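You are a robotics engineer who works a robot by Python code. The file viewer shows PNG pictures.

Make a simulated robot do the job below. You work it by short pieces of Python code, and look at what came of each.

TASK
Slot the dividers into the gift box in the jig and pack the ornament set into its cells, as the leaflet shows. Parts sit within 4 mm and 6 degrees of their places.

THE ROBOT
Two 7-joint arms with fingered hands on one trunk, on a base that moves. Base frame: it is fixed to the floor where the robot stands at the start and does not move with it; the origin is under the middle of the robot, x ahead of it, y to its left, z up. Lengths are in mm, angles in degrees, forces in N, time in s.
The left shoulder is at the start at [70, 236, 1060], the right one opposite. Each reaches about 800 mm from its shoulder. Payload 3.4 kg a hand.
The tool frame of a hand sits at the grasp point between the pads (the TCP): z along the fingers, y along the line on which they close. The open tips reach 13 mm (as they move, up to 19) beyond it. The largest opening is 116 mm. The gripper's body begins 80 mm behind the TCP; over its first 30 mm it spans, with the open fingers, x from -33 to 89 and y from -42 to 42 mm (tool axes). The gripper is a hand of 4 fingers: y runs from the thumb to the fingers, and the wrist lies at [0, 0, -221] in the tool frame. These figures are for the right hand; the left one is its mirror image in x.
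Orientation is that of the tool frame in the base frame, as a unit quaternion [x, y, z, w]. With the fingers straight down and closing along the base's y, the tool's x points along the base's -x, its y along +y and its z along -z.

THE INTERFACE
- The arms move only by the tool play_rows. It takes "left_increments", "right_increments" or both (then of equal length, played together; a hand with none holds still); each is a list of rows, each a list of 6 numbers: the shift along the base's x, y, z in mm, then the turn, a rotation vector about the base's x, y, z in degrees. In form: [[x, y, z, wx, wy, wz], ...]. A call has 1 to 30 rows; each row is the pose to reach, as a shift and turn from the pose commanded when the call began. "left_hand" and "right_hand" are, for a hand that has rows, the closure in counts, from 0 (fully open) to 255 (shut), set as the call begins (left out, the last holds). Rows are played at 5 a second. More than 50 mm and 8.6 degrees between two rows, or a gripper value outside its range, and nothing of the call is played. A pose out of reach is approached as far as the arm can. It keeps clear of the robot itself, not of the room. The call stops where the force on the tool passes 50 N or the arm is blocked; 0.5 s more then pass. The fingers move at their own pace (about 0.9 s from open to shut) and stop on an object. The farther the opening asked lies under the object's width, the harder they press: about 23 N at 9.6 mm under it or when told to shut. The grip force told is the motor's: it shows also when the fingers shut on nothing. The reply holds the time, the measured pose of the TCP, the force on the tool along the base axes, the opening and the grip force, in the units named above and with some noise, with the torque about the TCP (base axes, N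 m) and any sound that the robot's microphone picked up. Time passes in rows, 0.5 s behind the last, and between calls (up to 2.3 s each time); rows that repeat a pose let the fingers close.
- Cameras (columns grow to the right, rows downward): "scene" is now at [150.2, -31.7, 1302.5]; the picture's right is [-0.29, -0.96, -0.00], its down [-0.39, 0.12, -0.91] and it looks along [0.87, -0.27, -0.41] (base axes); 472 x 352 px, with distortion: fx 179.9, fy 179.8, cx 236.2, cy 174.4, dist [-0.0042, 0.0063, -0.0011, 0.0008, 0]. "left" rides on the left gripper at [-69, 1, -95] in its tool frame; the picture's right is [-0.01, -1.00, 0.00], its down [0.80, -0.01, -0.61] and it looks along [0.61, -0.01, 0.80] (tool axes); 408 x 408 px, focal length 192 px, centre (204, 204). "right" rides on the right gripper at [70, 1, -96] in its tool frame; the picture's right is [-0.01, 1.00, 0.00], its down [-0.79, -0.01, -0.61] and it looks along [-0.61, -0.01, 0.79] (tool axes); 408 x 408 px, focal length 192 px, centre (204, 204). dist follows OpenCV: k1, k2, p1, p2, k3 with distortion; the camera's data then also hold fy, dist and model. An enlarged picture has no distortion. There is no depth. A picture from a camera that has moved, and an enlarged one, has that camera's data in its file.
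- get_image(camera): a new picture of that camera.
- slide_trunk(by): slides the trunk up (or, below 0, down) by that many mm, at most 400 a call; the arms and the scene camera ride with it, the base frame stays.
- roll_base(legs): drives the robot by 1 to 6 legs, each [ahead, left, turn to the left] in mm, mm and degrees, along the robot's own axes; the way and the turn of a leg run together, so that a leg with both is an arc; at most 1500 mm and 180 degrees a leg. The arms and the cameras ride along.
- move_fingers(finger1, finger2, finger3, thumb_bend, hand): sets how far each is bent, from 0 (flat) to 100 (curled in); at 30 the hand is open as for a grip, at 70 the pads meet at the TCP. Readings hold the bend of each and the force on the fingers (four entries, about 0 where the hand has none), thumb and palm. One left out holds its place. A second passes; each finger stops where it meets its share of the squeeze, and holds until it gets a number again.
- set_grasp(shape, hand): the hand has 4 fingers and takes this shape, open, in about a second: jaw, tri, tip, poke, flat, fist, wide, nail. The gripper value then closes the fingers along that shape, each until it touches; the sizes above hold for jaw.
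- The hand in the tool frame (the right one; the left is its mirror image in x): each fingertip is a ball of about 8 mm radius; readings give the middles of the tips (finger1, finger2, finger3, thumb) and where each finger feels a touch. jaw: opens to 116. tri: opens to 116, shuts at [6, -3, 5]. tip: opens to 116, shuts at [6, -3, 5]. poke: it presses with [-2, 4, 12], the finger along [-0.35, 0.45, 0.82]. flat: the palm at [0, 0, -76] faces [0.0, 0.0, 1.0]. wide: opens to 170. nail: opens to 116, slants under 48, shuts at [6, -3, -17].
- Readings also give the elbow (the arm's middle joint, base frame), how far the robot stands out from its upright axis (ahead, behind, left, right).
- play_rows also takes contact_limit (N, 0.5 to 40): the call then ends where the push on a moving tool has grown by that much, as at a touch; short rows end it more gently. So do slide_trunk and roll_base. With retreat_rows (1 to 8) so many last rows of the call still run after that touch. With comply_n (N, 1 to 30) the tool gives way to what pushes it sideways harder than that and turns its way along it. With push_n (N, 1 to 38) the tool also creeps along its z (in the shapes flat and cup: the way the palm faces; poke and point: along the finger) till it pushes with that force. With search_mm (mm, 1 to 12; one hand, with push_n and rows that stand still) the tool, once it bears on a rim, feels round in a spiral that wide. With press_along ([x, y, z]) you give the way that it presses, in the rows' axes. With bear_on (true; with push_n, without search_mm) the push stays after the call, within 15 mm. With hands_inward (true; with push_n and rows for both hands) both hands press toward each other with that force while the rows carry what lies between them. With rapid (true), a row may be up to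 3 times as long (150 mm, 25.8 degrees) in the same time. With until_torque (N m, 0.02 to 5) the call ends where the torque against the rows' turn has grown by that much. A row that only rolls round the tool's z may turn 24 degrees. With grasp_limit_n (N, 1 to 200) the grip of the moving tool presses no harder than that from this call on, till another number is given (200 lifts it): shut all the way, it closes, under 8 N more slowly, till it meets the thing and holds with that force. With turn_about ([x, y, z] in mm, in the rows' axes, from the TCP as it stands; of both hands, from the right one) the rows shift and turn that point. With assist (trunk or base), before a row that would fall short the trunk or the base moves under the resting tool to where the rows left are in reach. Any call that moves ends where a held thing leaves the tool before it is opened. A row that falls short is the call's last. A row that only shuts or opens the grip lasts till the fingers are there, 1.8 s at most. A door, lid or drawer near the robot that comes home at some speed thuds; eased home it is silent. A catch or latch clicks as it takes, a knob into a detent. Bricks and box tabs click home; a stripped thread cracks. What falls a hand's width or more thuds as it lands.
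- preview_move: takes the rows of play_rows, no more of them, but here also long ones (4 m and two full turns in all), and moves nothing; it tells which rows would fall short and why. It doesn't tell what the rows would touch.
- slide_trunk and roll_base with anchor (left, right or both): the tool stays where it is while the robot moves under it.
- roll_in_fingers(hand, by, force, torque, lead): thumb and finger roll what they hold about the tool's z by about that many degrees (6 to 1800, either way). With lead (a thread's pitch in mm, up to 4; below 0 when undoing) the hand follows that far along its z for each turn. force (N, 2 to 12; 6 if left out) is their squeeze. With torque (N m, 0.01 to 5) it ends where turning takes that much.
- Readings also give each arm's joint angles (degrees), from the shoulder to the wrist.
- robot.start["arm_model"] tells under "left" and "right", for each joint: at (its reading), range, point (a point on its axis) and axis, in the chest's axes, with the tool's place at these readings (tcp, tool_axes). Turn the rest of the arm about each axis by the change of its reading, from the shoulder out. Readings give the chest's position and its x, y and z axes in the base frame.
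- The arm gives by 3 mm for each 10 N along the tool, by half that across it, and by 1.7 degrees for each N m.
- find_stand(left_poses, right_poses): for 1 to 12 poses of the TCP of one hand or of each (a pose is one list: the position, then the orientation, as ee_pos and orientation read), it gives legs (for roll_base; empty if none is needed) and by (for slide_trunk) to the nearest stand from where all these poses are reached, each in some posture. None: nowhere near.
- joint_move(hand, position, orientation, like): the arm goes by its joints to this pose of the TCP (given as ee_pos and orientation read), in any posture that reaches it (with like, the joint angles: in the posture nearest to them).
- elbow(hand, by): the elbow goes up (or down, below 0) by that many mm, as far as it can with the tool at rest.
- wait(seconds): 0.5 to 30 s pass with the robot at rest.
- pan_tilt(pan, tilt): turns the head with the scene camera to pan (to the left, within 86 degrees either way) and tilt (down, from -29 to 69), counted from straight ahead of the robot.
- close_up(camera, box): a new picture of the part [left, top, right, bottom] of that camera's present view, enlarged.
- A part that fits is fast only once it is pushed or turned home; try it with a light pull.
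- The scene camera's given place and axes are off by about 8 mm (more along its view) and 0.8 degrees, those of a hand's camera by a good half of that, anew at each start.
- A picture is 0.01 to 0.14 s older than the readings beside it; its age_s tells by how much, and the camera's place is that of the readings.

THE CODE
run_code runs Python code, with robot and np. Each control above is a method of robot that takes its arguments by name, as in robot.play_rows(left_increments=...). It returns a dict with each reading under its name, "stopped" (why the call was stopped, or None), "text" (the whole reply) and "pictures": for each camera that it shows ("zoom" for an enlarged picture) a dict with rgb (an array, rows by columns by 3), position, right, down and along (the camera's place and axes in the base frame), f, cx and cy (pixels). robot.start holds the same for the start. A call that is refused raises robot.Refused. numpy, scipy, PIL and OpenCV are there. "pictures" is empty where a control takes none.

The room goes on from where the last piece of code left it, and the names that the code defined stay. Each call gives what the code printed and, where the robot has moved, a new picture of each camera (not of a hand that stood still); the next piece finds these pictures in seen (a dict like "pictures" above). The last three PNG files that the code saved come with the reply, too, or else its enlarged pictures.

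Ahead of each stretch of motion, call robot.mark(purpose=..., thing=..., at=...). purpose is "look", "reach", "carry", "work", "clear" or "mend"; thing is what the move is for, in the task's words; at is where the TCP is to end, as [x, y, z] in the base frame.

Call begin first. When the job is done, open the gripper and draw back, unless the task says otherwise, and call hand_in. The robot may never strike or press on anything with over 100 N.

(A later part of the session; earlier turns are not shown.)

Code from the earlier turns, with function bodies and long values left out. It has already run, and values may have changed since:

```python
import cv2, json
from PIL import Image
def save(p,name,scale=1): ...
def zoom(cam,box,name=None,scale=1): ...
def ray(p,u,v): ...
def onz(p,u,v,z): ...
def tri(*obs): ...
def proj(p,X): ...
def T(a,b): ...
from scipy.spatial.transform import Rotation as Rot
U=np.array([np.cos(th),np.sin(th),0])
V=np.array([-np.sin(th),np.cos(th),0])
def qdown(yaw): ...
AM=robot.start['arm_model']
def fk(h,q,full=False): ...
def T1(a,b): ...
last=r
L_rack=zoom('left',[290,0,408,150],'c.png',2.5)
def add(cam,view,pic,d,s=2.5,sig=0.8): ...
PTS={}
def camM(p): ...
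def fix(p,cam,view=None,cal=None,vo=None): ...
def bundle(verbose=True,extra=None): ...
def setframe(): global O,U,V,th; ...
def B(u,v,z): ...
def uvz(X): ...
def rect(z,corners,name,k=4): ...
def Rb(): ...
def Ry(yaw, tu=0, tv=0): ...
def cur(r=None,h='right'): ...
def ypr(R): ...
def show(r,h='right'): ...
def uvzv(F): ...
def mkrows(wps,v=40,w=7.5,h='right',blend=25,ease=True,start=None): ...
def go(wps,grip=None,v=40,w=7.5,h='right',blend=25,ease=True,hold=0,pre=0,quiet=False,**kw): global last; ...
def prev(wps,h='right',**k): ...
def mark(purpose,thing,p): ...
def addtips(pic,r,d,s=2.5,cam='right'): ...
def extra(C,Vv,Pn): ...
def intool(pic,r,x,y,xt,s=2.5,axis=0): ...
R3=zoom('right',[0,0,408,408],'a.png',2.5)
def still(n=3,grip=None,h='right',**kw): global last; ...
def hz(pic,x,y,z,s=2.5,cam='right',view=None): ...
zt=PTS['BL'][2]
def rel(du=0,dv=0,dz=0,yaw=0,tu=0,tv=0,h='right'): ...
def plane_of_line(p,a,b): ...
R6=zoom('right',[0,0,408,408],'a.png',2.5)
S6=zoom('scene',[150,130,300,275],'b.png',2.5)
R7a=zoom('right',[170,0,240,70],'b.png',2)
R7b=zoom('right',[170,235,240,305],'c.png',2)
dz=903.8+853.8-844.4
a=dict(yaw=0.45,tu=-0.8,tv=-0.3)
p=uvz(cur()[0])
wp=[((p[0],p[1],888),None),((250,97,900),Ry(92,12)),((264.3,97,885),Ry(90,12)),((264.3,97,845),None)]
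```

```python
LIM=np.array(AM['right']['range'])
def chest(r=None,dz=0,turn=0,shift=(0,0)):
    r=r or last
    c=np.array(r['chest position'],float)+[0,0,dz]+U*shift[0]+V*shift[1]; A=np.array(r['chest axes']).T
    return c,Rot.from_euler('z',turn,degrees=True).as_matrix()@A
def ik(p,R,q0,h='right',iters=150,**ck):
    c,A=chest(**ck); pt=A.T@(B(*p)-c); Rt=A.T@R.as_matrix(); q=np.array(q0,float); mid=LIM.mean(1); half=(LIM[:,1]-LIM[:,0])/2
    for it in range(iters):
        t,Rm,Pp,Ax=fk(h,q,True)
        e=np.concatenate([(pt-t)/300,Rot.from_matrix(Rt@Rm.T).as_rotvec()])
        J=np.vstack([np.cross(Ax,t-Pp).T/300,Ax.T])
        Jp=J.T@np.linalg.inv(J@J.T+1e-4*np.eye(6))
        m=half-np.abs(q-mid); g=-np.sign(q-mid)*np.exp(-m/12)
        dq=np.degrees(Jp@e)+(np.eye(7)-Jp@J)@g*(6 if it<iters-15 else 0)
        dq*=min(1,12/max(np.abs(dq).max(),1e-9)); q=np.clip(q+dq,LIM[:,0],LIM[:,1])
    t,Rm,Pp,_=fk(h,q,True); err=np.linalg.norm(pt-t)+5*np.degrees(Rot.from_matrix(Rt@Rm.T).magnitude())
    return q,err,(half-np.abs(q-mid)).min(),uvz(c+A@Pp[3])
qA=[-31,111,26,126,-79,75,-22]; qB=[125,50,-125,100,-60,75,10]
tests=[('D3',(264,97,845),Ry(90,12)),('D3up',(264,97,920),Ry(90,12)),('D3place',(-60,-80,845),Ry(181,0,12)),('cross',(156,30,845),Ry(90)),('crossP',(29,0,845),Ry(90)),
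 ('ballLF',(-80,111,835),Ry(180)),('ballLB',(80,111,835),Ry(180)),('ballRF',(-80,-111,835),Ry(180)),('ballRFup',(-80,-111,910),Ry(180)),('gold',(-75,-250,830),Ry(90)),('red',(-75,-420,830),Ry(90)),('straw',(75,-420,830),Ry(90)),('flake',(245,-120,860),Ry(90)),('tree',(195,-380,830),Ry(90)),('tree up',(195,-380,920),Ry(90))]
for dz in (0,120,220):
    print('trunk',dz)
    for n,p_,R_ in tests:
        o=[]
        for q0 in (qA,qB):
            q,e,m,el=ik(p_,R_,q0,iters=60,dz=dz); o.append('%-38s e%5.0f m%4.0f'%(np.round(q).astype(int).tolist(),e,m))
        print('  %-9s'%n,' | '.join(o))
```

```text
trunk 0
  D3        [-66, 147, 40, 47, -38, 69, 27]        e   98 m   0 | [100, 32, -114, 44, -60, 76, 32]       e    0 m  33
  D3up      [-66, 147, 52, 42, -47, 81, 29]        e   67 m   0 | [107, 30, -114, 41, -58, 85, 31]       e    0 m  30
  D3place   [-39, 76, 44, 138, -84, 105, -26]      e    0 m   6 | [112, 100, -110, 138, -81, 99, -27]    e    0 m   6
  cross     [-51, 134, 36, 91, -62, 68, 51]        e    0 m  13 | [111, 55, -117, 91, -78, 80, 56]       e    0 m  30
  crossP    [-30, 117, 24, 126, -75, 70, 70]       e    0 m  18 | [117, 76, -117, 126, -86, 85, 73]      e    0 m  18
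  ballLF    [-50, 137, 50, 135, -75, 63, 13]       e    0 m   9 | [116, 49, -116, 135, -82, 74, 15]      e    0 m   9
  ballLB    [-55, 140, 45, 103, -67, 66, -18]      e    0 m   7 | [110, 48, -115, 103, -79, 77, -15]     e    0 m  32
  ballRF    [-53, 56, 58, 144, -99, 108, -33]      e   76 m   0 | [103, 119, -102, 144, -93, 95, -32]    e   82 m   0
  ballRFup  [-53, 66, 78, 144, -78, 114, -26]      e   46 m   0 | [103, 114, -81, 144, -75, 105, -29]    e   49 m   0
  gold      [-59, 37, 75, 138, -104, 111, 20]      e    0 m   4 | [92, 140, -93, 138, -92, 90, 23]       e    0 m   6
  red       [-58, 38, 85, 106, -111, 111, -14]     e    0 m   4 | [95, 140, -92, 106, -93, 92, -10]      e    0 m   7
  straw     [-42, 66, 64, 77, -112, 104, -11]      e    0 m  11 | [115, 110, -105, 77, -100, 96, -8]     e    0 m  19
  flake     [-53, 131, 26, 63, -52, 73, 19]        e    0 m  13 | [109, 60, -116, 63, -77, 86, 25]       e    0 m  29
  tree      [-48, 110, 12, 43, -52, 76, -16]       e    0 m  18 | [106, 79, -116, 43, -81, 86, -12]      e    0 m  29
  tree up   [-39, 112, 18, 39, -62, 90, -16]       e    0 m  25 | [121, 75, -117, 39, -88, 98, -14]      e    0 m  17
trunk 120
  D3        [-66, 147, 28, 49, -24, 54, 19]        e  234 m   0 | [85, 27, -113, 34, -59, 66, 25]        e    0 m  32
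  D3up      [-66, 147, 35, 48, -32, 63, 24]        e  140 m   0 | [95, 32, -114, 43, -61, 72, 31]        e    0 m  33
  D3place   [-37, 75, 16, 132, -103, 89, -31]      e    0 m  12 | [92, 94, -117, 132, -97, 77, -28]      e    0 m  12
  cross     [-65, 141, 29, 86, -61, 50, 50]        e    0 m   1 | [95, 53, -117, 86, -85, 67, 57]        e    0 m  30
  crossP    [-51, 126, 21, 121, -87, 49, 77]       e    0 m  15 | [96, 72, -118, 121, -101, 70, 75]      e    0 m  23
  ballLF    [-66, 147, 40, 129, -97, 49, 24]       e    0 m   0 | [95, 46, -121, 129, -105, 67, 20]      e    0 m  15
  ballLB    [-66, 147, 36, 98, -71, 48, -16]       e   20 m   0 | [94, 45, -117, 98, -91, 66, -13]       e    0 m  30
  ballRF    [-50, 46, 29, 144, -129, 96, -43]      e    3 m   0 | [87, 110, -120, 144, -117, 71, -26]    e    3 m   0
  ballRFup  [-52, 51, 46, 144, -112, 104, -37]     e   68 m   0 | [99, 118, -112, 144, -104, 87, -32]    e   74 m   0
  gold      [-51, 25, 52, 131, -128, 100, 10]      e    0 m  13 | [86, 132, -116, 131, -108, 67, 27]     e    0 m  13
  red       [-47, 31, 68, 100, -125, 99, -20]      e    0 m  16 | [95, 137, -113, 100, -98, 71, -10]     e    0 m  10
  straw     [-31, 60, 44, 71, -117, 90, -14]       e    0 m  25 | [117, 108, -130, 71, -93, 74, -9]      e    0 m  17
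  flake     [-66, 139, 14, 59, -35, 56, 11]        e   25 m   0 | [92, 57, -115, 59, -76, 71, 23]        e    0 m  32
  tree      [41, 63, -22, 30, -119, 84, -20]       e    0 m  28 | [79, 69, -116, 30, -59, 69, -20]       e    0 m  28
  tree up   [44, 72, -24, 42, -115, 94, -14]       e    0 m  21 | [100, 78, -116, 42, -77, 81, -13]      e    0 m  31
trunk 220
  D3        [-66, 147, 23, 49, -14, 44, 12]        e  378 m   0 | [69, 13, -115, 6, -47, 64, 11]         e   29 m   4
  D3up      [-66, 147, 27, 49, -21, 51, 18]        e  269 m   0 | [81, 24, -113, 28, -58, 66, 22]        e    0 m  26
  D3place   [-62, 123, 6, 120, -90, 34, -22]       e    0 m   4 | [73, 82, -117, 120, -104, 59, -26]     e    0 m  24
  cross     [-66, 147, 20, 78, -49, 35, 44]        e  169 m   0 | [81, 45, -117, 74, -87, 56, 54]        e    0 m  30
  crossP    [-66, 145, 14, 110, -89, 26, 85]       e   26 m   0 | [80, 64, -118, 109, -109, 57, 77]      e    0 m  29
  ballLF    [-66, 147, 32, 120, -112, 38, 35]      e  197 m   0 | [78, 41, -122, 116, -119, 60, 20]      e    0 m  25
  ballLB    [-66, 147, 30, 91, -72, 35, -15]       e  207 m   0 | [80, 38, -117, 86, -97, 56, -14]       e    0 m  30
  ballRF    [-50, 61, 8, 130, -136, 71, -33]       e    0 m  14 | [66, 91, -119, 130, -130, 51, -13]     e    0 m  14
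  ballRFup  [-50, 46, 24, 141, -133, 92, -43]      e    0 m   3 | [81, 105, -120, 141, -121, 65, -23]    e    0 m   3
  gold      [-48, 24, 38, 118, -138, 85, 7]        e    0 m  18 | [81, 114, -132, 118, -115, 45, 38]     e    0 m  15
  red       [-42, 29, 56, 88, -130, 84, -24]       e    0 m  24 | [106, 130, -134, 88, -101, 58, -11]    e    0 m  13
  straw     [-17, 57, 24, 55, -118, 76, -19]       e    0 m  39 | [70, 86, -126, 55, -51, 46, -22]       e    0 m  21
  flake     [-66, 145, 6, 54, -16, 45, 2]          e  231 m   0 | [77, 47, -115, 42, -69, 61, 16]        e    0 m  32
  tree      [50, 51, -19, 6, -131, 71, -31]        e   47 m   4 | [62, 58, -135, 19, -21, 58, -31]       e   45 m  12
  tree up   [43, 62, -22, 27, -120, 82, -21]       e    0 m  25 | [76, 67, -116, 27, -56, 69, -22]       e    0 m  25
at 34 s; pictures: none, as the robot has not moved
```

```python
def jpath(qa,qb,n=11,**ck):
    c,A=chest(**ck)
    for s_ in np.linspace(0,1,n):
        q=np.array(qa)*(1-s_)+np.array(qb)*s_; t,Rm,Pp,_=fk('right',q,True)
        print(round(s_,1),'tcp',uvz(c+A@t),'wrist',uvz(c+A@Pp[5]),'elb',uvz(c+A@Pp[3]),'ypr',ypr(Rot.from_matrix(A@Rm)))
qa,e,m,el=ik((32,-14,915),Ry(180),[-23,110,30,125,-71,84,-23],iters=14); print(qa,e)
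for tp,R_ in [((150,60,930),Ry(110,8)),((230,97,930),Ry(90,12))]:
    qb,e,m,el=ik(tp,R_,qB); print(qb,e,m); jpath(qa,qb)
```

```text
[-22.5 111.   30.9 123.6 -70.1  84.9 -23.3] 2.8075144180726305e-13
[ 115.    56.2 -107.8   90.   -72.    86.5   36.4] 2.261112058024405e-13 28.470869234796837
0.0 tcp [ 32. -14. 915.] wrist [  32.1  -14.  1136.5] elb [-112.7 -281.7 1153.8] ypr [-180.   -0.    0.]
0.1 tcp [ 52.  -42.1 918. ] wrist [  52.4  -59.8 1138.8] elb [-131.8 -302.7 1136.1] ypr [165.2   4.6   0.1]
0.2 tcp [ 65.3 -58.  913.7] wrist [  68.2  -96.8 1131.8] elb [-142.5 -316.1 1111.6] ypr [152.3  10.1   0.8]
0.3 tcp [ 75.1 -59.4 904.7] wrist [  82.7 -119.3 1117.8] elb [-143.4 -321.  1084.7] ypr [141.5  15.7   2. ]
0.4 tcp [ 83.2 -46.7 894.6] wrist [  97.5 -124.5 1101.5] elb [-134.9 -317.4 1060.3] ypr [133.2  20.6   4. ]
0.5 tcp [ 90.3 -23.3 887.1] wrist [ 112.7 -112.8 1088.5] elb [-118.5 -306.2 1042.9] ypr [127.6  24.    6.3]
0.6 tcp [ 96.7   5.6 884.1] wrist [ 126.6  -87.7 1082.7] elb [ -97.3 -289.1 1035.9] ypr [124.2  25.2   8.6]
0.7 tcp [103.6  33.7 886.1] wrist [ 137.6  -54.7 1086.3] elb [ -75.1 -268.3 1041.2] ypr [121.9  23.8   9.6]
0.8 tcp [113.1  55.2 893.3] wrist [ 144.8  -20.3 1099.2] elb [ -55.9 -246.3 1059. ] ypr [119.5  20.1   8.7]
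0.9 tcp [128.   65.1 906.9] wrist [ 148.5    9.4 1120.3] elb [ -43.3 -225.3 1088. ] ypr [115.7  14.6   5.5]
1.0 tcp [150.  60. 930.] wrist [ 150.1   29.2 1149.3] elb [ -40.6 -207.5 1125.6] ypr [109.8   8.   -0. ]
[ 108.6   39.8 -107.4   59.3  -66.2   84.8   41.9] 3.3378691348766387e-13 30.229404725494547
0.0 tcp [ 32. -14. 915.] wrist [  32.1  -14.  1136.5] elb [-112.7 -281.7 1153.8] ypr [-180.   -0.    0.]
0.1 tcp [ 63.  -45.8 916.8] wrist [  66.3  -72.8 1136.6] elb [-131.2 -304.9 1128.3] ypr [161.2   7.    0.8]
0.2 tcp [ 85.1 -65.1 907.4] wrist [  92.9 -121.8 1121.4] elb [-139.6 -317.4 1095.6] ypr [144.6  14.8   2.1]
0.3 tcp [102.1 -66.8 890. ] wrist [ 116.6 -151.2 1094.3] elb [-136.3 -318.2 1061.5] ypr [130.7  22.5   4. ]
0.4 tcp [116.4 -50.  870.7] wrist [ 140.4 -156.2 1063.5] elb [-122.3 -307.6 1032. ] ypr [120.5  28.8   7.1]
0.5 tcp [129.  -18.4 854.9] wrist [ 164.5 -137.5 1038.3] elb [ -99.8 -287.1 1012.4] ypr [114.2  33.   10.9]
0.6 tcp [140.6  20.4 846.6] wrist [ 187.1 -101.1 1025.8] elb [ -72.9 -259.  1006.6] ypr [110.7  34.1  14.5]
0.7 tcp [153.2  58.  847.2] wrist [ 205.8  -55.8 1029.7] elb [ -46.4 -226.4 1016.1] ypr [108.   31.9  16.1]
0.8 tcp [170.4  86.5 858.3] wrist [ 219.6  -10.8 1051.1] elb [ -25.1 -192.4 1040.7] ypr [104.2  26.8  14.3]
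0.9 tcp [195.8 100.4 883.6] wrist [ 228.    26.4 1089.9] elb [ -13.  -159.9 1078. ] ypr [98.2 19.7  8.8]
1.0 tcp [230.  97. 930.] wrist [ 230.1   50.9 1146.6] elb [ -13.3 -131.3 1124.4] ypr [90. 12. -0.]
at 34 s; pictures: none, as the robot has not moved
```

```python
mark('reach','third long divider',(264.3,97,845))
p=uvz(cur()[0])
go([((p[0],p[1],885),None),((p[0]+10,p[1]+5,950),Ry(175))],grip=229,pre=1,v=35,blend=12,quiet=True)
tp,R_=(150,65,955),Ry(108,8)
qb,e,m,el=ik(tp,R_,qB)
last=robot.joint_move(hand='right',position=[float(x) for x in B(*tp)],orientation=[float(x) for x in R_.as_quat()],like=[float(x) for x in qb]); show(last)
wp=[((255,99,915),Ry(91,12)),((264,99,880),Ry(90,12))]
prev(wp+[((264,99,845),None)],v=30)
```

```text
t 40.3 uvz [149.8  64.5 955.6] yaw,tu,tv [107.8   8.3   0.1] F [-0.1  0.2  0.3] M [31. -4. 40.] gap 12.1 grip 0.0 stop: None
   tips [[18.6, 13.1, 5.0], [-18.7, 13.5, 5.0], [-18.5, -14.1, 5.3], [19.0, -14.2, 5.0]] ff [0.0, 0.1, 0.0, 0.1, 0.0, 0.0] q [116.0, 55.0, -104.0, 88.0, -71.0, 90.0, 39.0] elb [ -41.  -201.1 1129.9]
every row is in reach
right fingertips at the last pose, as now bent (base frame): [[1168.0, -190.0, 836.0], [1175.0, -154.0, 843.0], [1202.0, -159.0, 843.0], [1195.0, -196.0, 836.0]]
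at 40 s; pictures: scene, right
```

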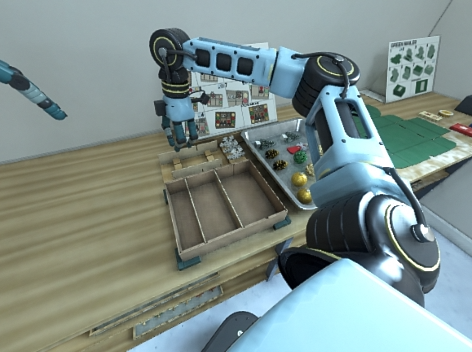

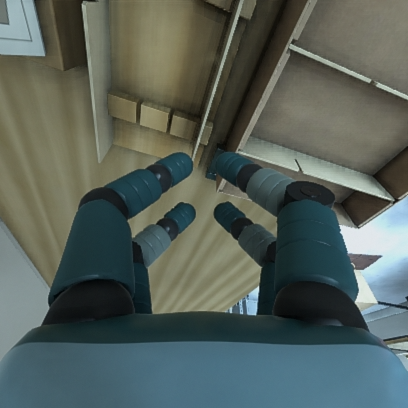

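```python
def overlay(pic,cam,pts,name,s=2.5,view=None,lines=()):
    im=np.array(Image.fromarray(np.asarray(pic['rgb']).astype(np.uint8)).resize((int(pic['rgb'].shape[1]*s),int(pic['rgb'].shape[0]*s)),Image.LANCZOS))
    q=fix(pic,cam,view)
    for n,X in pts.items():
        if (np.array(X)-q['position'])@q['along']<10: continue
        x,y=proj(q,X)*s
        if -50<x<2000 and -50<y<2000:
            cv2.circle(im,(int(round(x*8-4)),int(round(y*8-4))),16,(255,0,0),-1,cv2.LINE_AA,3); cv2.putText(im,n,(int(x)+5,int(y)-5),0,0.45,(255,255,0),1)
    for L in lines:
        L=np.array(L)
        if np.min((L-q['position'])@q['along'])<5: continue
        uv=proj(q,L)*s-0.5; cv2.polylines(im,[np.round(uv*8).astype(np.int32)],False,(0,255,255),1,cv2.LINE_AA,3)
    Image.fromarray(im).save(name)
R9=zoom('right',[40,0,408,240]); overlay(R9,'right',PTS,'a.png')
```

```text
at 40 s; pictures: a.png
```

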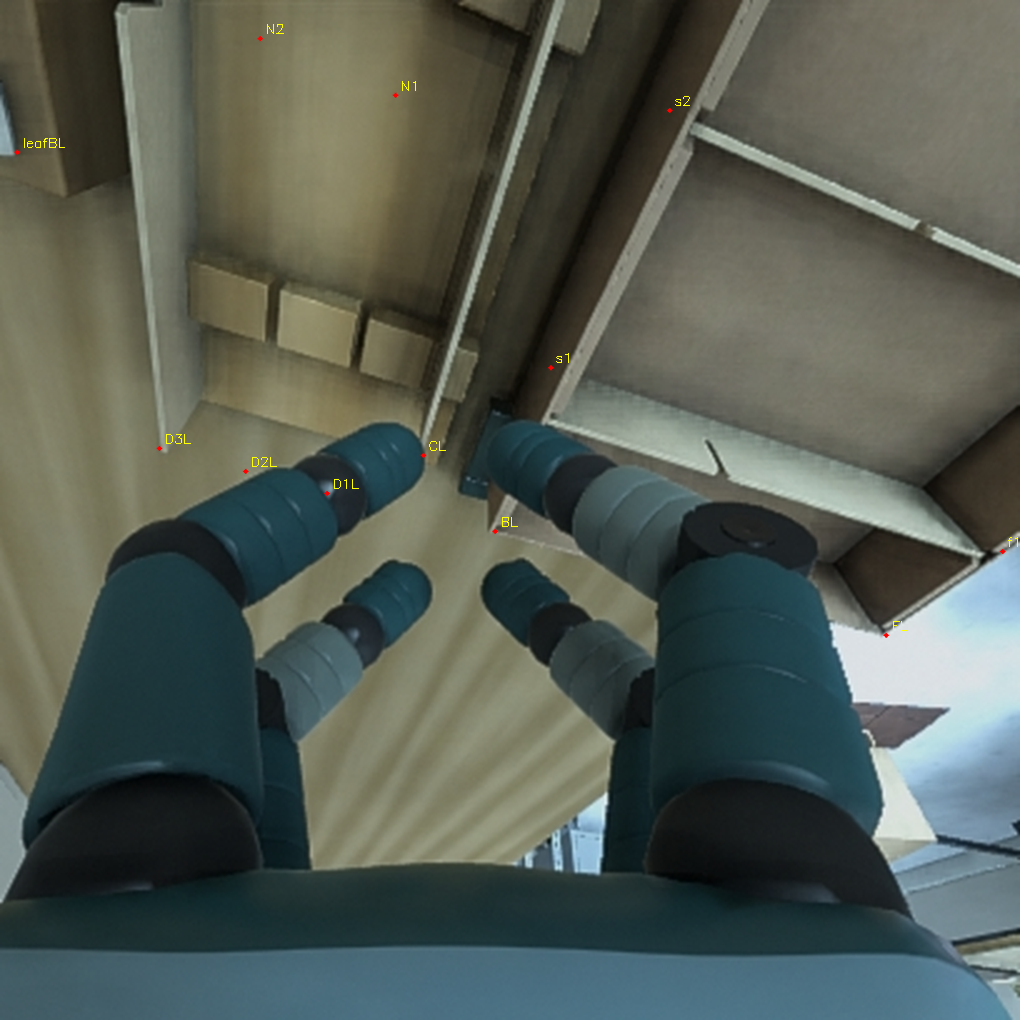

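```python
go([((255,100,915),Ry(91,12)),((263.3,100,885),Ry(90,12)),((263.3,100,845),None)],v=25,blend=12)
R10=zoom('right',[0,0,408,408],'a.png',2.5); last10=last
S10=zoom('scene',[145,100,235,180],'b.png',2.5)
```

```text
t 42.8 uvz [262.6 100.3 845.3] yaw,tu,tv [90.2 11.6 -0. ] F [-0.3 -0.1  1.5] M [-10.  -2.   0.] gap 12.1 grip 0.1 stop: None
   tips [[18.6, 13.1, 5.0], [-18.7, 13.5, 5.0], [-18.5, -14.1, 5.3], [19.0, -14.2, 5.0]] ff [0.0, 0.1, 0.0, 0.0, 0.0, 0.0] q [96.0, 34.0, -104.0, 46.0, -70.0, 79.0, 34.0] elb [  -5.5 -100.  1079. ]
    ["right joints allow a turn about the tool's z of: [140.0, -200.0]"]
at 43 s; pictures: scene, right, a.png, b.png
```

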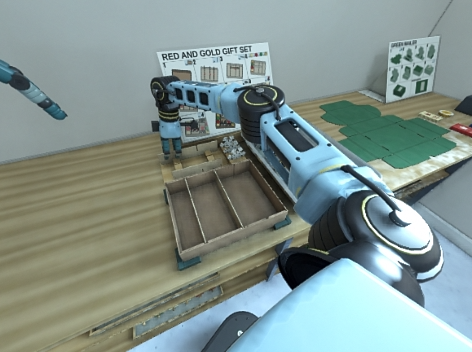

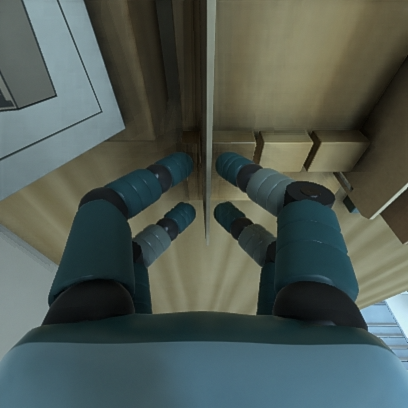

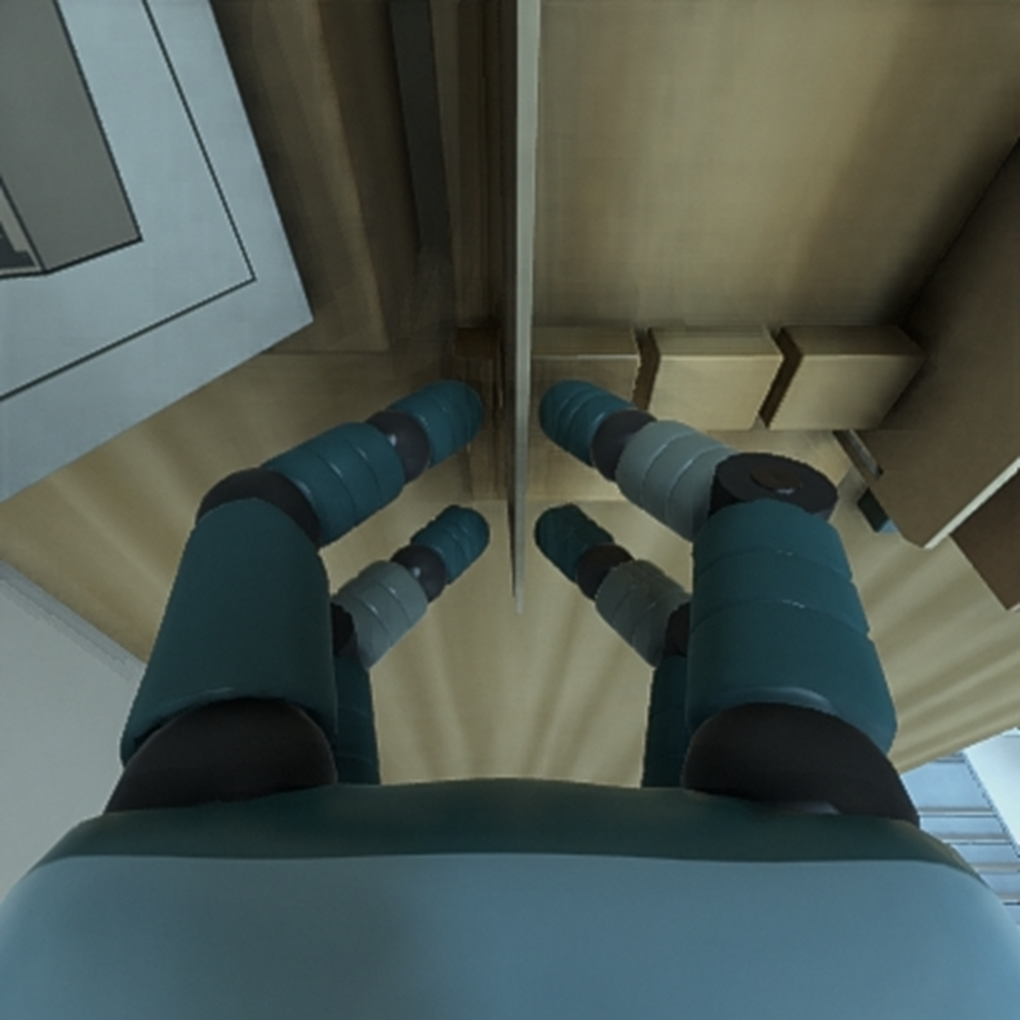

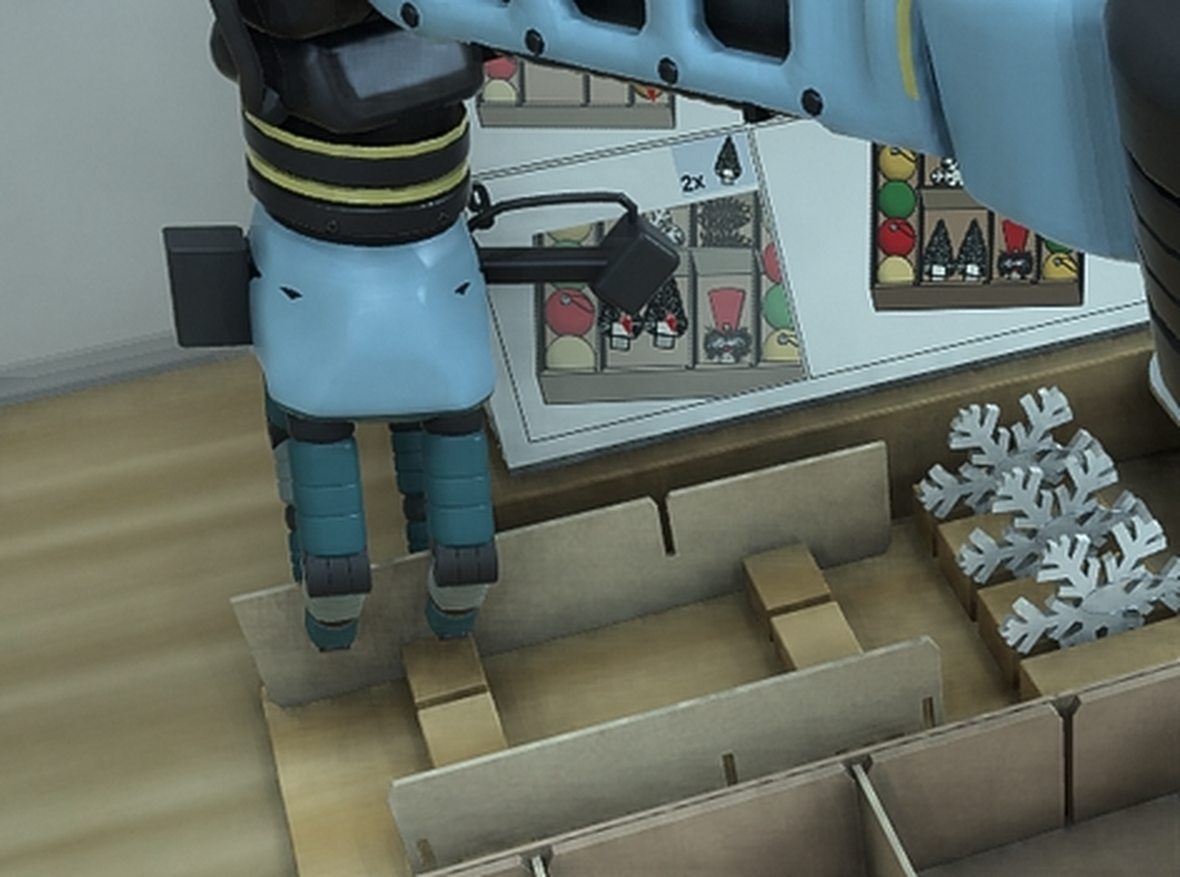

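```python
go([rel(-1.7)],grip=255,ease=False,hold=2,grasp_limit_n=15)
p=uvz(cur()[0]); zg=p[2]
mark('carry','third long divider',(-64,-80.6,zg))
wp=[((p[0],p[1],900),None),((250,96,926),Ry(92,12)),((-64,-80.6,924),Ry(181,0,-11.6)),((-64,-80.6,zg+60),None)]
print(ypr(Ry(181,0,11.6)),ypr(Rb()*Rot.from_euler('z',91,degrees=True)*Rb().inv()*cur()[1]))
Rp=Rb()*Rot.from_euler('z',91,degrees=True)*Rb().inv()*cur()[1]
wp[2]=(wp[2][0],Rp)
prev(wp,v=30,w=8.3)
```

```text
t 44.0 uvz [263.2 101.5 844.8] yaw,tu,tv [90.2 11.6 -0. ] F [ 0.3 -0.4 -0.8] M [73. -7. 30.] gap 0.1 grip 14.9 stop: None
   tips [[19.5, 6.4, 4.1], [-19.0, 6.3, 3.8], [-18.7, -6.7, 3.4], [19.2, -6.7, 4.7]] ff [13.6, 13.9, 13.2, 0.0, 14.4, 0.0] q [96.0, 34.0, -104.0, 47.0, -70.0, 79.0, 35.0] elb [  -0.5 -100.  1081.2]
    ["right joints allow a turn about the tool's z of: [140.0, -200.0]", 'right_mean force: [0.16, 0.15, 0.22]', 'right_touch: [[19.0, 0.5, 4.4], [-18.5, 1.5, 4.4], [-19.1, -1.4, 4.1], [18.6, -1.4, 4.9]]']
[-179.     0.    11.6] [-178.8   -0.2   11.6]
every row is in reach
right fingertips at the last pose, as now bent (base frame): [[844.0, -301.0, 897.0], [807.0, -295.0, 904.0], [809.0, -282.0, 904.0], [846.0, -288.0, 897.0]]
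at 44 s; pictures: scene, right
```

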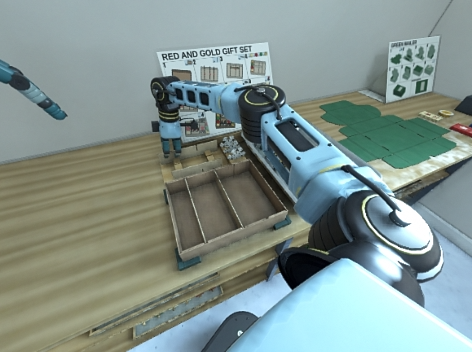

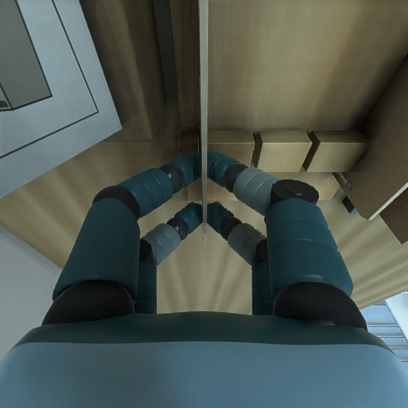

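```python
wp[1]=(wp[1][0],Rb()*Rot.from_euler('z',2,degrees=True)*Rb().inv()*cur()[1])
go(wp,v=30,w=8.3,blend=15)
R11=zoom('right',[0,0,408,408],'a.png',2.5); last11=last
R11b=zoom('right',[170,170,240,240],'b.png',2)
S11=zoom('scene',[205,135,305,235],'c.png',2.5)
```

```text
t 48.1 uvz [-66.1 -81.1 904.4] yaw,tu,tv [-178.8   -0.2   11.9] F [-0.2  0.3  0.7] M [-16. -23.  10.] gap 0.1 grip 14.6 stop: None
   tips [[19.5, 6.4, 4.1], [-19.0, 6.3, 3.8], [-18.7, -6.7, 3.4], [19.2, -6.7, 4.7]] ff [13.0, 14.2, 14.3, 0.1, 12.8, 0.0] q [114.0, 99.0, -99.0, 138.0, -70.0, 108.0, -23.0] elb [-173.6 -333.8 1045.9]
    ["right joints allow a turn about the tool's z of: [190.0, -150.0]", 'right_touch: [[18.3, 1.5, 4.2], [-19.1, 1.1, 4.0], [-19.4, -1.2, 3.4], [19.1, -0.6, 4.1]]']
at 48 s; pictures: scene, right, a.png, b.png, c.png
```

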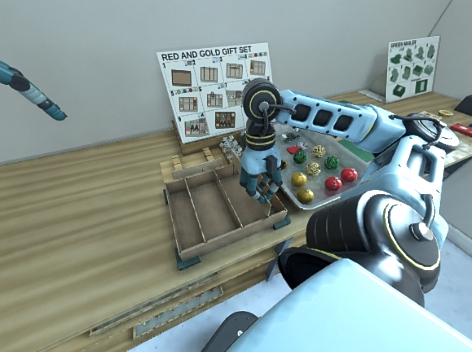

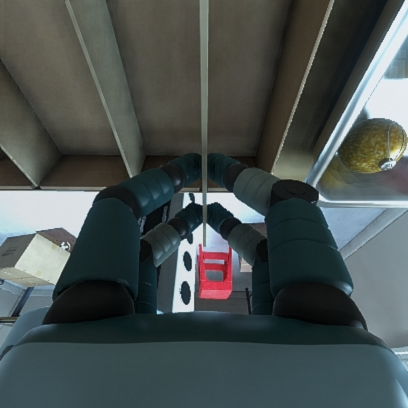

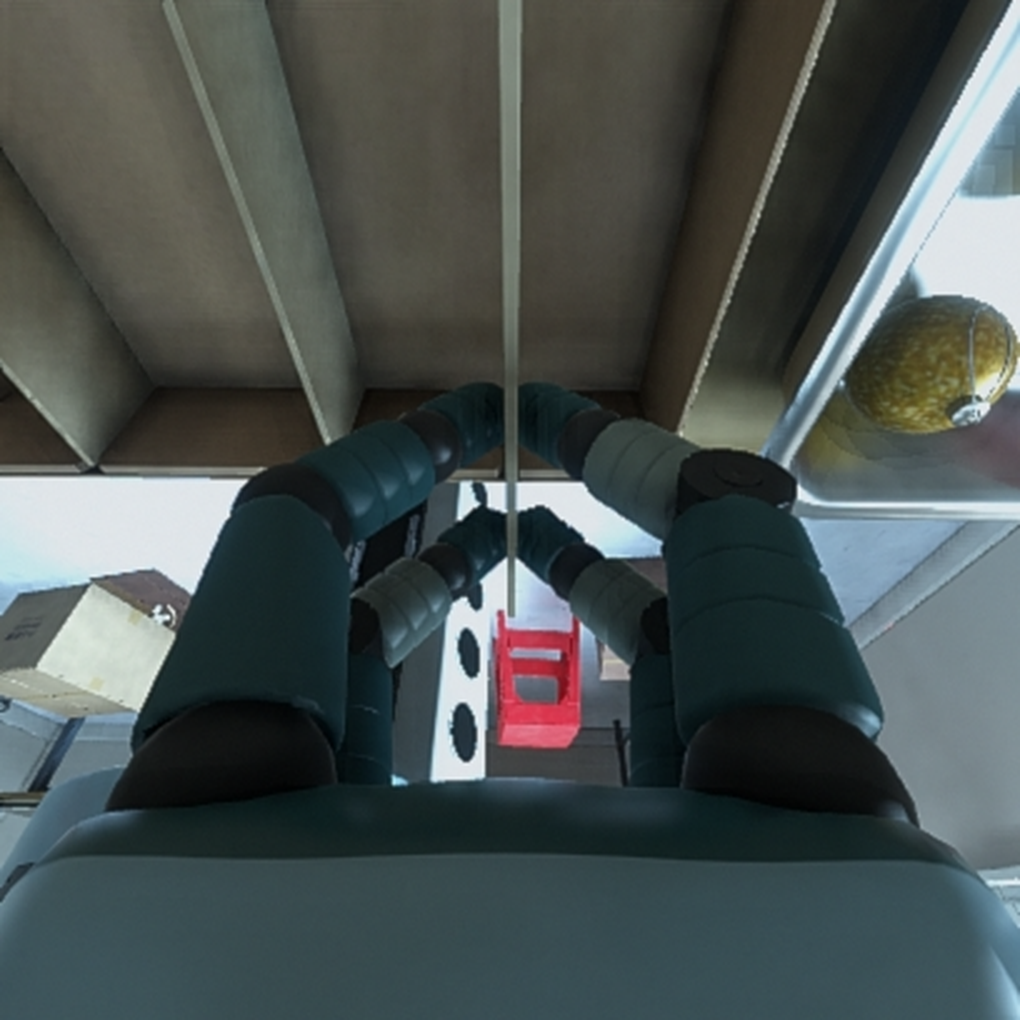

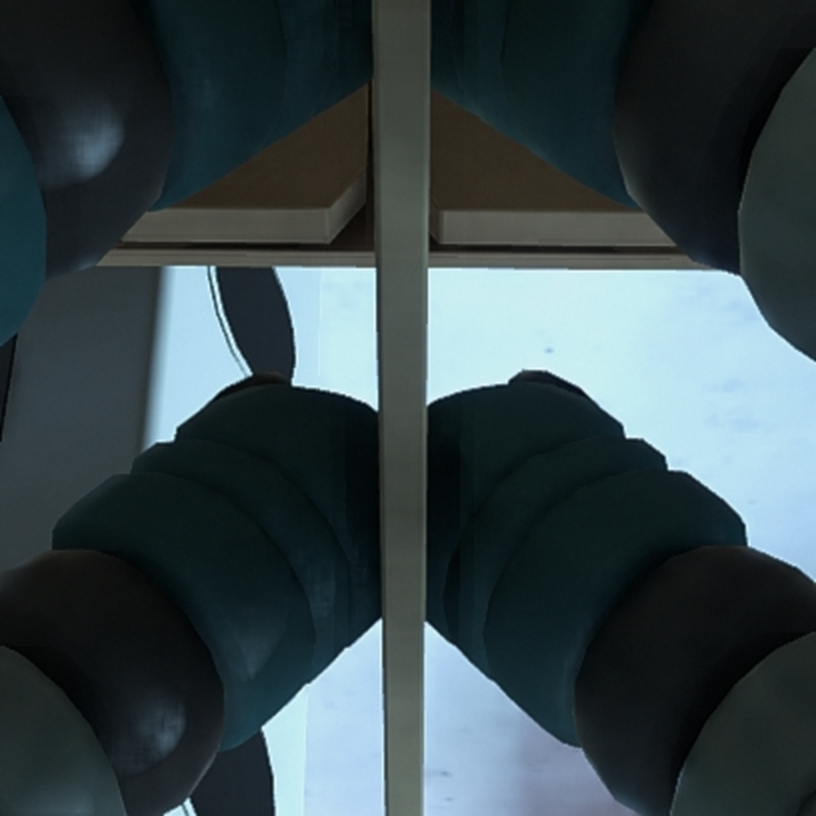

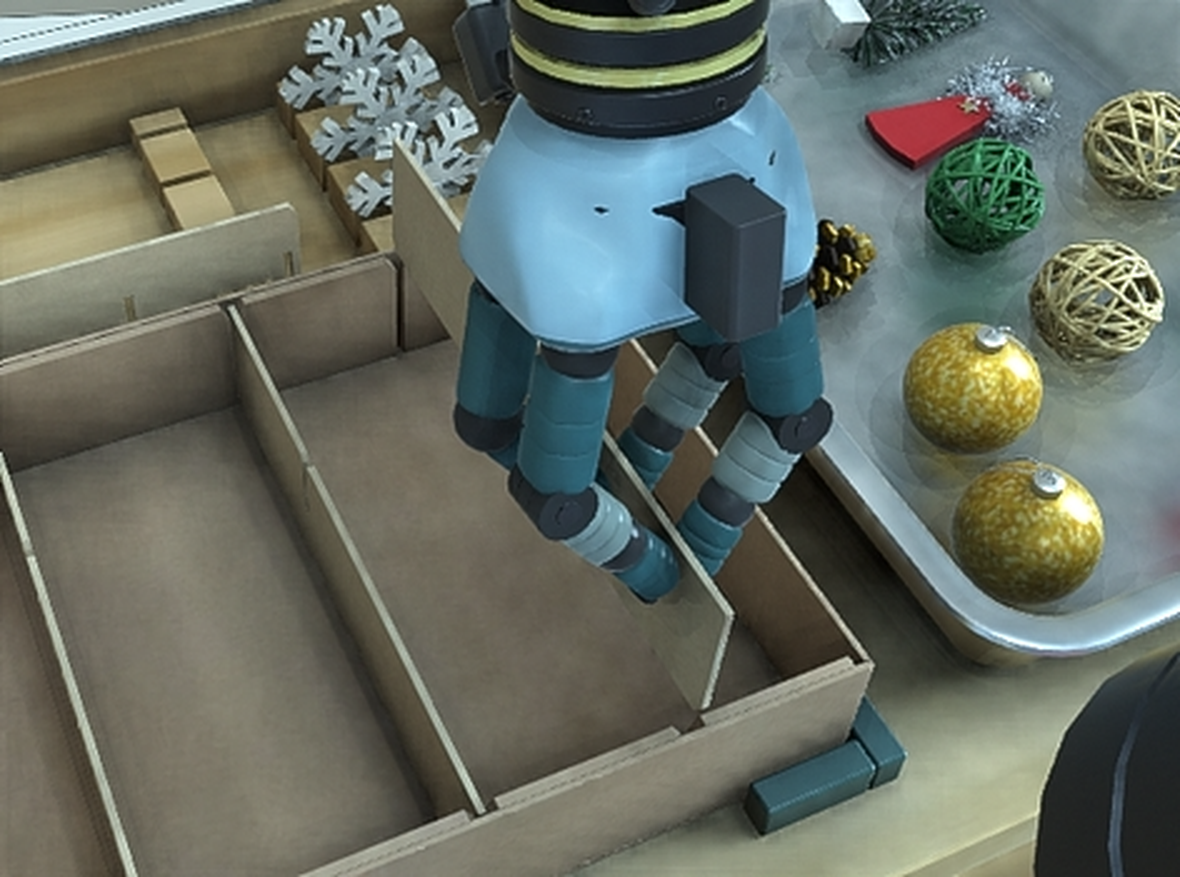

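```python
dz=904.4+853.8-844.8
print('front slot',hz(R11b,328,209,zt-1,2),hz(R11b,440,210,zt-1,2),'wall outer',hz(R11b,500,268,zt,2))
print('div',hz(R11,511,2,dz),hz(R11b,402,5,dz,2),hz(R11b,404,810,dz,2),'end',hz(R11,511,616,dz))
print('D2 line',hz(R11,170,3,853.8),hz(R11,327,440,853.8),' right wall',hz(R11,829,3,zt),hz(R11,683,428,zt))
print('scene FR',hz(S11,874,664,zt,cam='scene'),'slot',hz(S11,701,713,zt-1,cam='scene'),hz(S11,674,727,zt-1,cam='scene'),'back slot bottom',hz(S11,401,351,803.5,cam='scene'))
print('scene div',hz(S11,729,614,dz,cam='scene'),hz(S11,397,139,dz,cam='scene'),hz(S11,706,707,dz-45,cam='scene'))
print(tri((fix(S11,'scene'),729/2.5,614/2.5),(fix(R11,'right'),511/2.5,616/2.5))[0]-B(0,0,0), uvz(tri((fix(S11,'scene'),729/2.5,614/2.5),(fix(R11,'right'),511/2.5,616/2.5))[0]))
S11b=zoom('scene',[228,140,258,170],'a.png',2)
```

```text
front slot [-106.3  -74.8  854.1] [-106.2  -84.   854.1] wall outer [-112.   -89.2  855.1]
div [ 20.2 -79.5 913.4] [-36.4 -80.2 913.4] [-101.3  -81.1  913.4] end [-111.8  -81.1  913.4]
D2 line [ 16.7 -14.2 853.8] [-92.4 -14.  853.8]  right wall [  18.1 -139.2  855.1] [ -84.  -140.5  855.1]
scene FR [-113.5 -141.9  855.1] slot [-107.   -86.2  854.1] [-107.9  -76.6  854.1] back slot bottom [108.9 -81.1 803.5]
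scene div [-112.2  -82.8  913.4] [106.8 -79.6 913.4] [-112.7  -82.3  868.4]
[-125.6  -59.4  913.5] [-112.3  -81.8  913.5]
at 48 s; pictures: a.png
```

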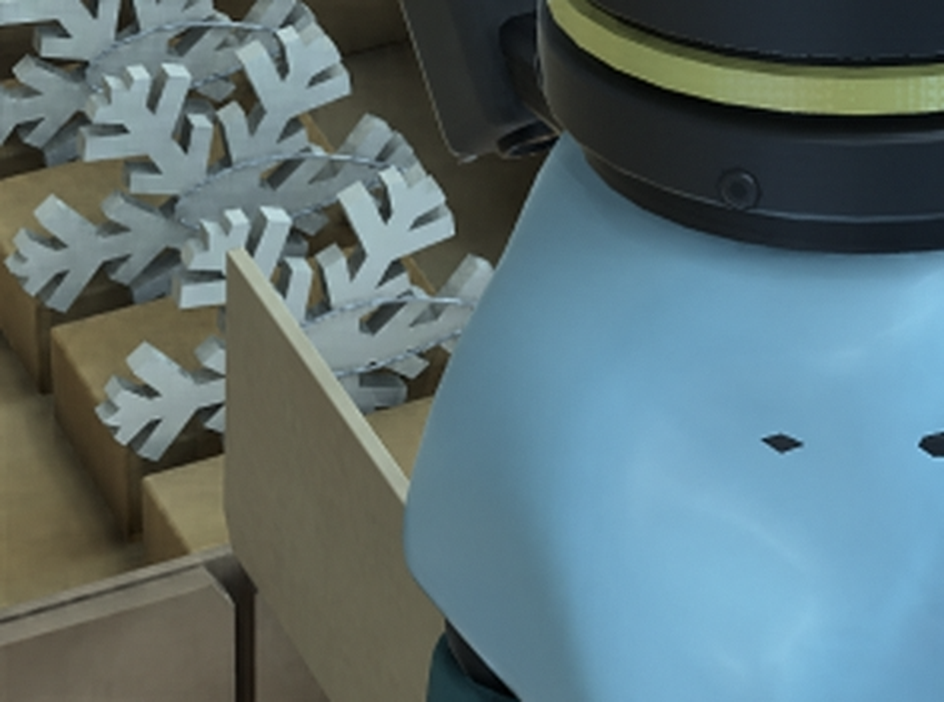

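```python
mark('work','third long divider',(-64,-80,844))
a=dict(yaw=-0.7,tv=-0.4)
go([rel(2.2,0.9,-3,**a),rel(2.2,0.9,-64,**a)],v=5,w=1.5,blend=1,contact_limit=4)
R12=zoom('right',[0,0,408,408],'a.png',2.5)
S12=zoom('scene',[205,145,305,235],'b.png',2.5)
```

```text
t 52.1 uvz [-62.4 -79.4 842.1] yaw,tu,tv [-179.4   -0.3   11.5] F [-0.7 -0.5 -0.1] M [0. 0. 0.] gap 0.1 grip 14.7 stop: stopped in row 15 (right hand): the force on the tool changed by as much as was asked; the commanded pose now lies on the row's line, as far along as the tool got
   tips [[19.5, 6.4, 4.1], [-19.0, 6.3, 3.8], [-19.2, -6.1, 3.9], [19.2, -6.3, 3.8]] ff [13.2, 14.8, 14.9, 0.0, 12.6, 0.0] q [110.0, 101.0, -109.0, 140.0, -82.0, 98.0, -26.0] elb [-180.6 -338.8 1043.2]
    ["right joints allow a turn about the tool's z of: [190.0, -140.0]", "stopped in row 15 (right hand): the force on the tool changed by as much as was asked; the commanded pose now lies on the row's line, as far along as the tool got", 'right_touch: [[19.0, 0.4, 4.5], [-18.7, 1.4, 3.9], [-19.1, -0.7, 4.2], [19.0, -1.0, 4.1]]']
at 52 s; pictures: scene, right, a.png, b.png
```

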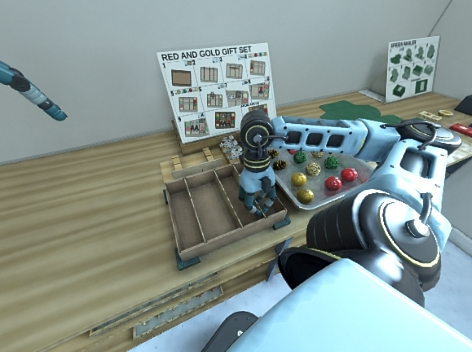

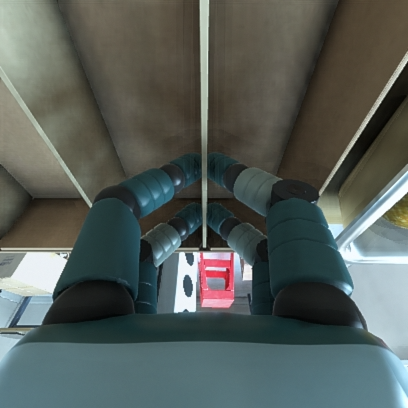

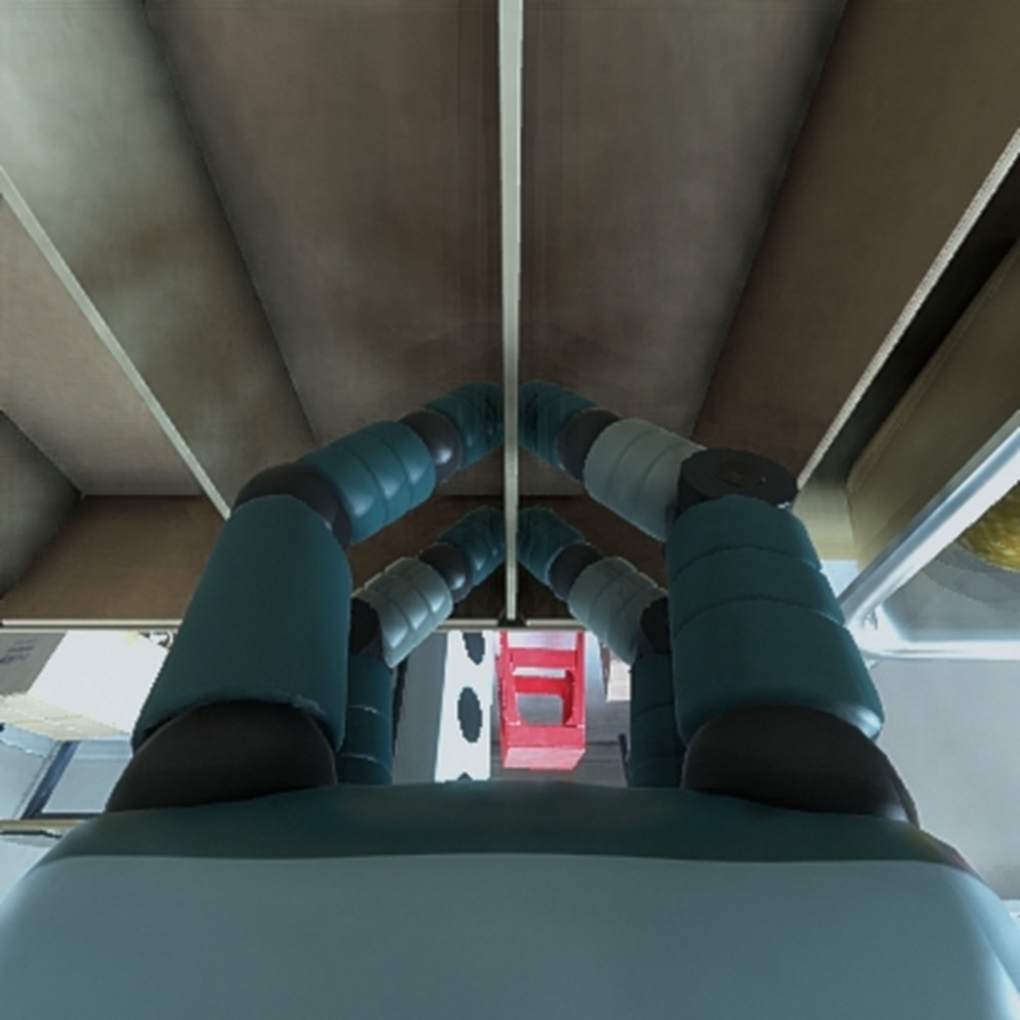

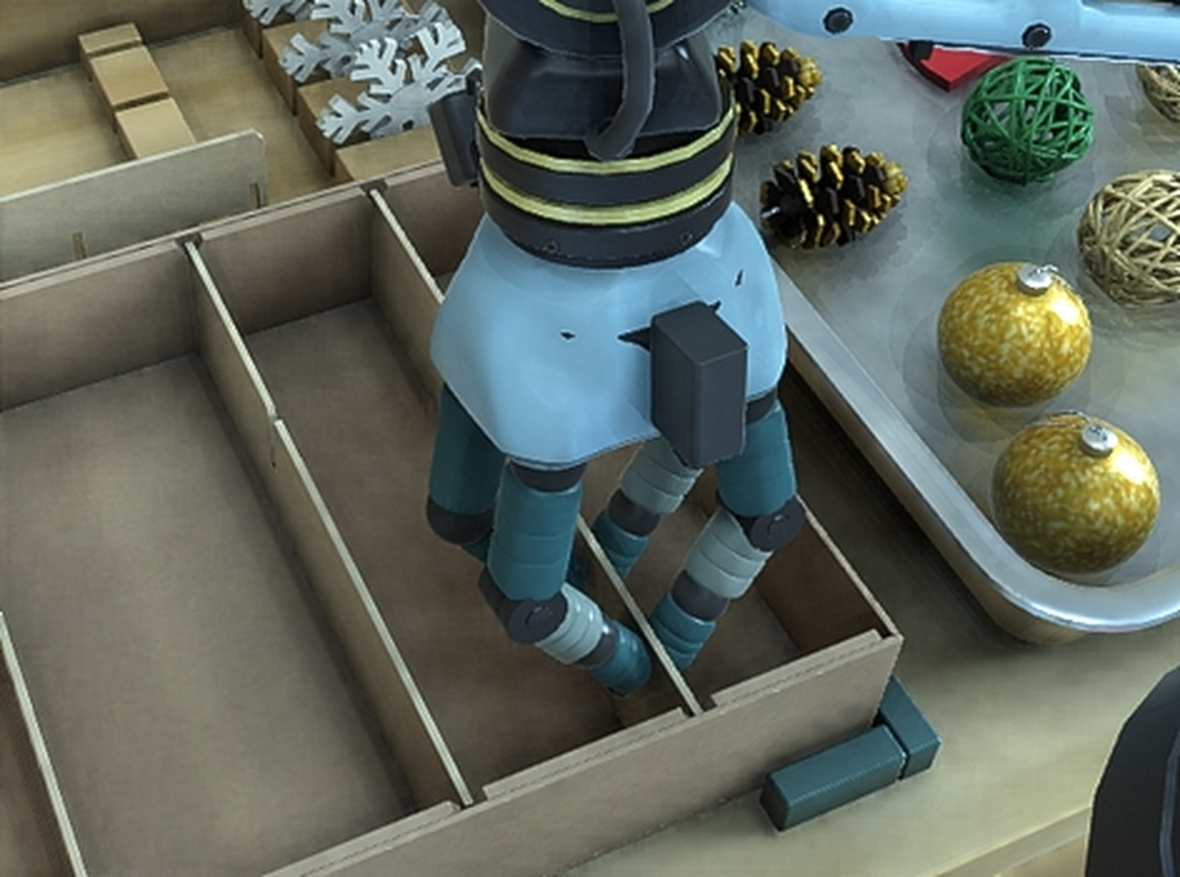

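```python
mark('reach','cross divider',(156.3,54.6,846))
p=uvz(cur()[0])
go([((p[0],p[1],890),None),((140,48,900),Ry(93)),((156.3,54.6,884),Ry(90)),((156.3,54.6,846.5),None)],grip=229,pre=1,v=30,w=8.3,blend=12)
R13=zoom('right',[0,0,408,408],'a.png',2.5); last13=last
S13=zoom('scene',[150,130,300,275],'b.png',2.5)
```

```text
t 56.6 uvz [155.6  53.5 846.8] yaw,tu,tv [89.7 -0.3 -0. ] F [ 0.7 -0.4 -0.1] M [-4. 20. 20.] gap 11.3 grip 0.0 stop: None
   tips [[19.2, 14.3, 4.3], [-18.6, 14.6, 5.2], [-19.1, -15.0, 4.9], [19.1, -13.7, 5.6]] ff [0.0, 0.0, 0.0, 0.1, 0.0, 0.0] q [105.0, 53.0, -108.0, 90.0, -82.0, 84.0, 60.0] elb [ -27.4 -191.1 1099.5]
    ["right joints allow a turn about the tool's z of: [110.0, -230.0]"]
at 57 s; pictures: scene, right, a.png, b.png
```

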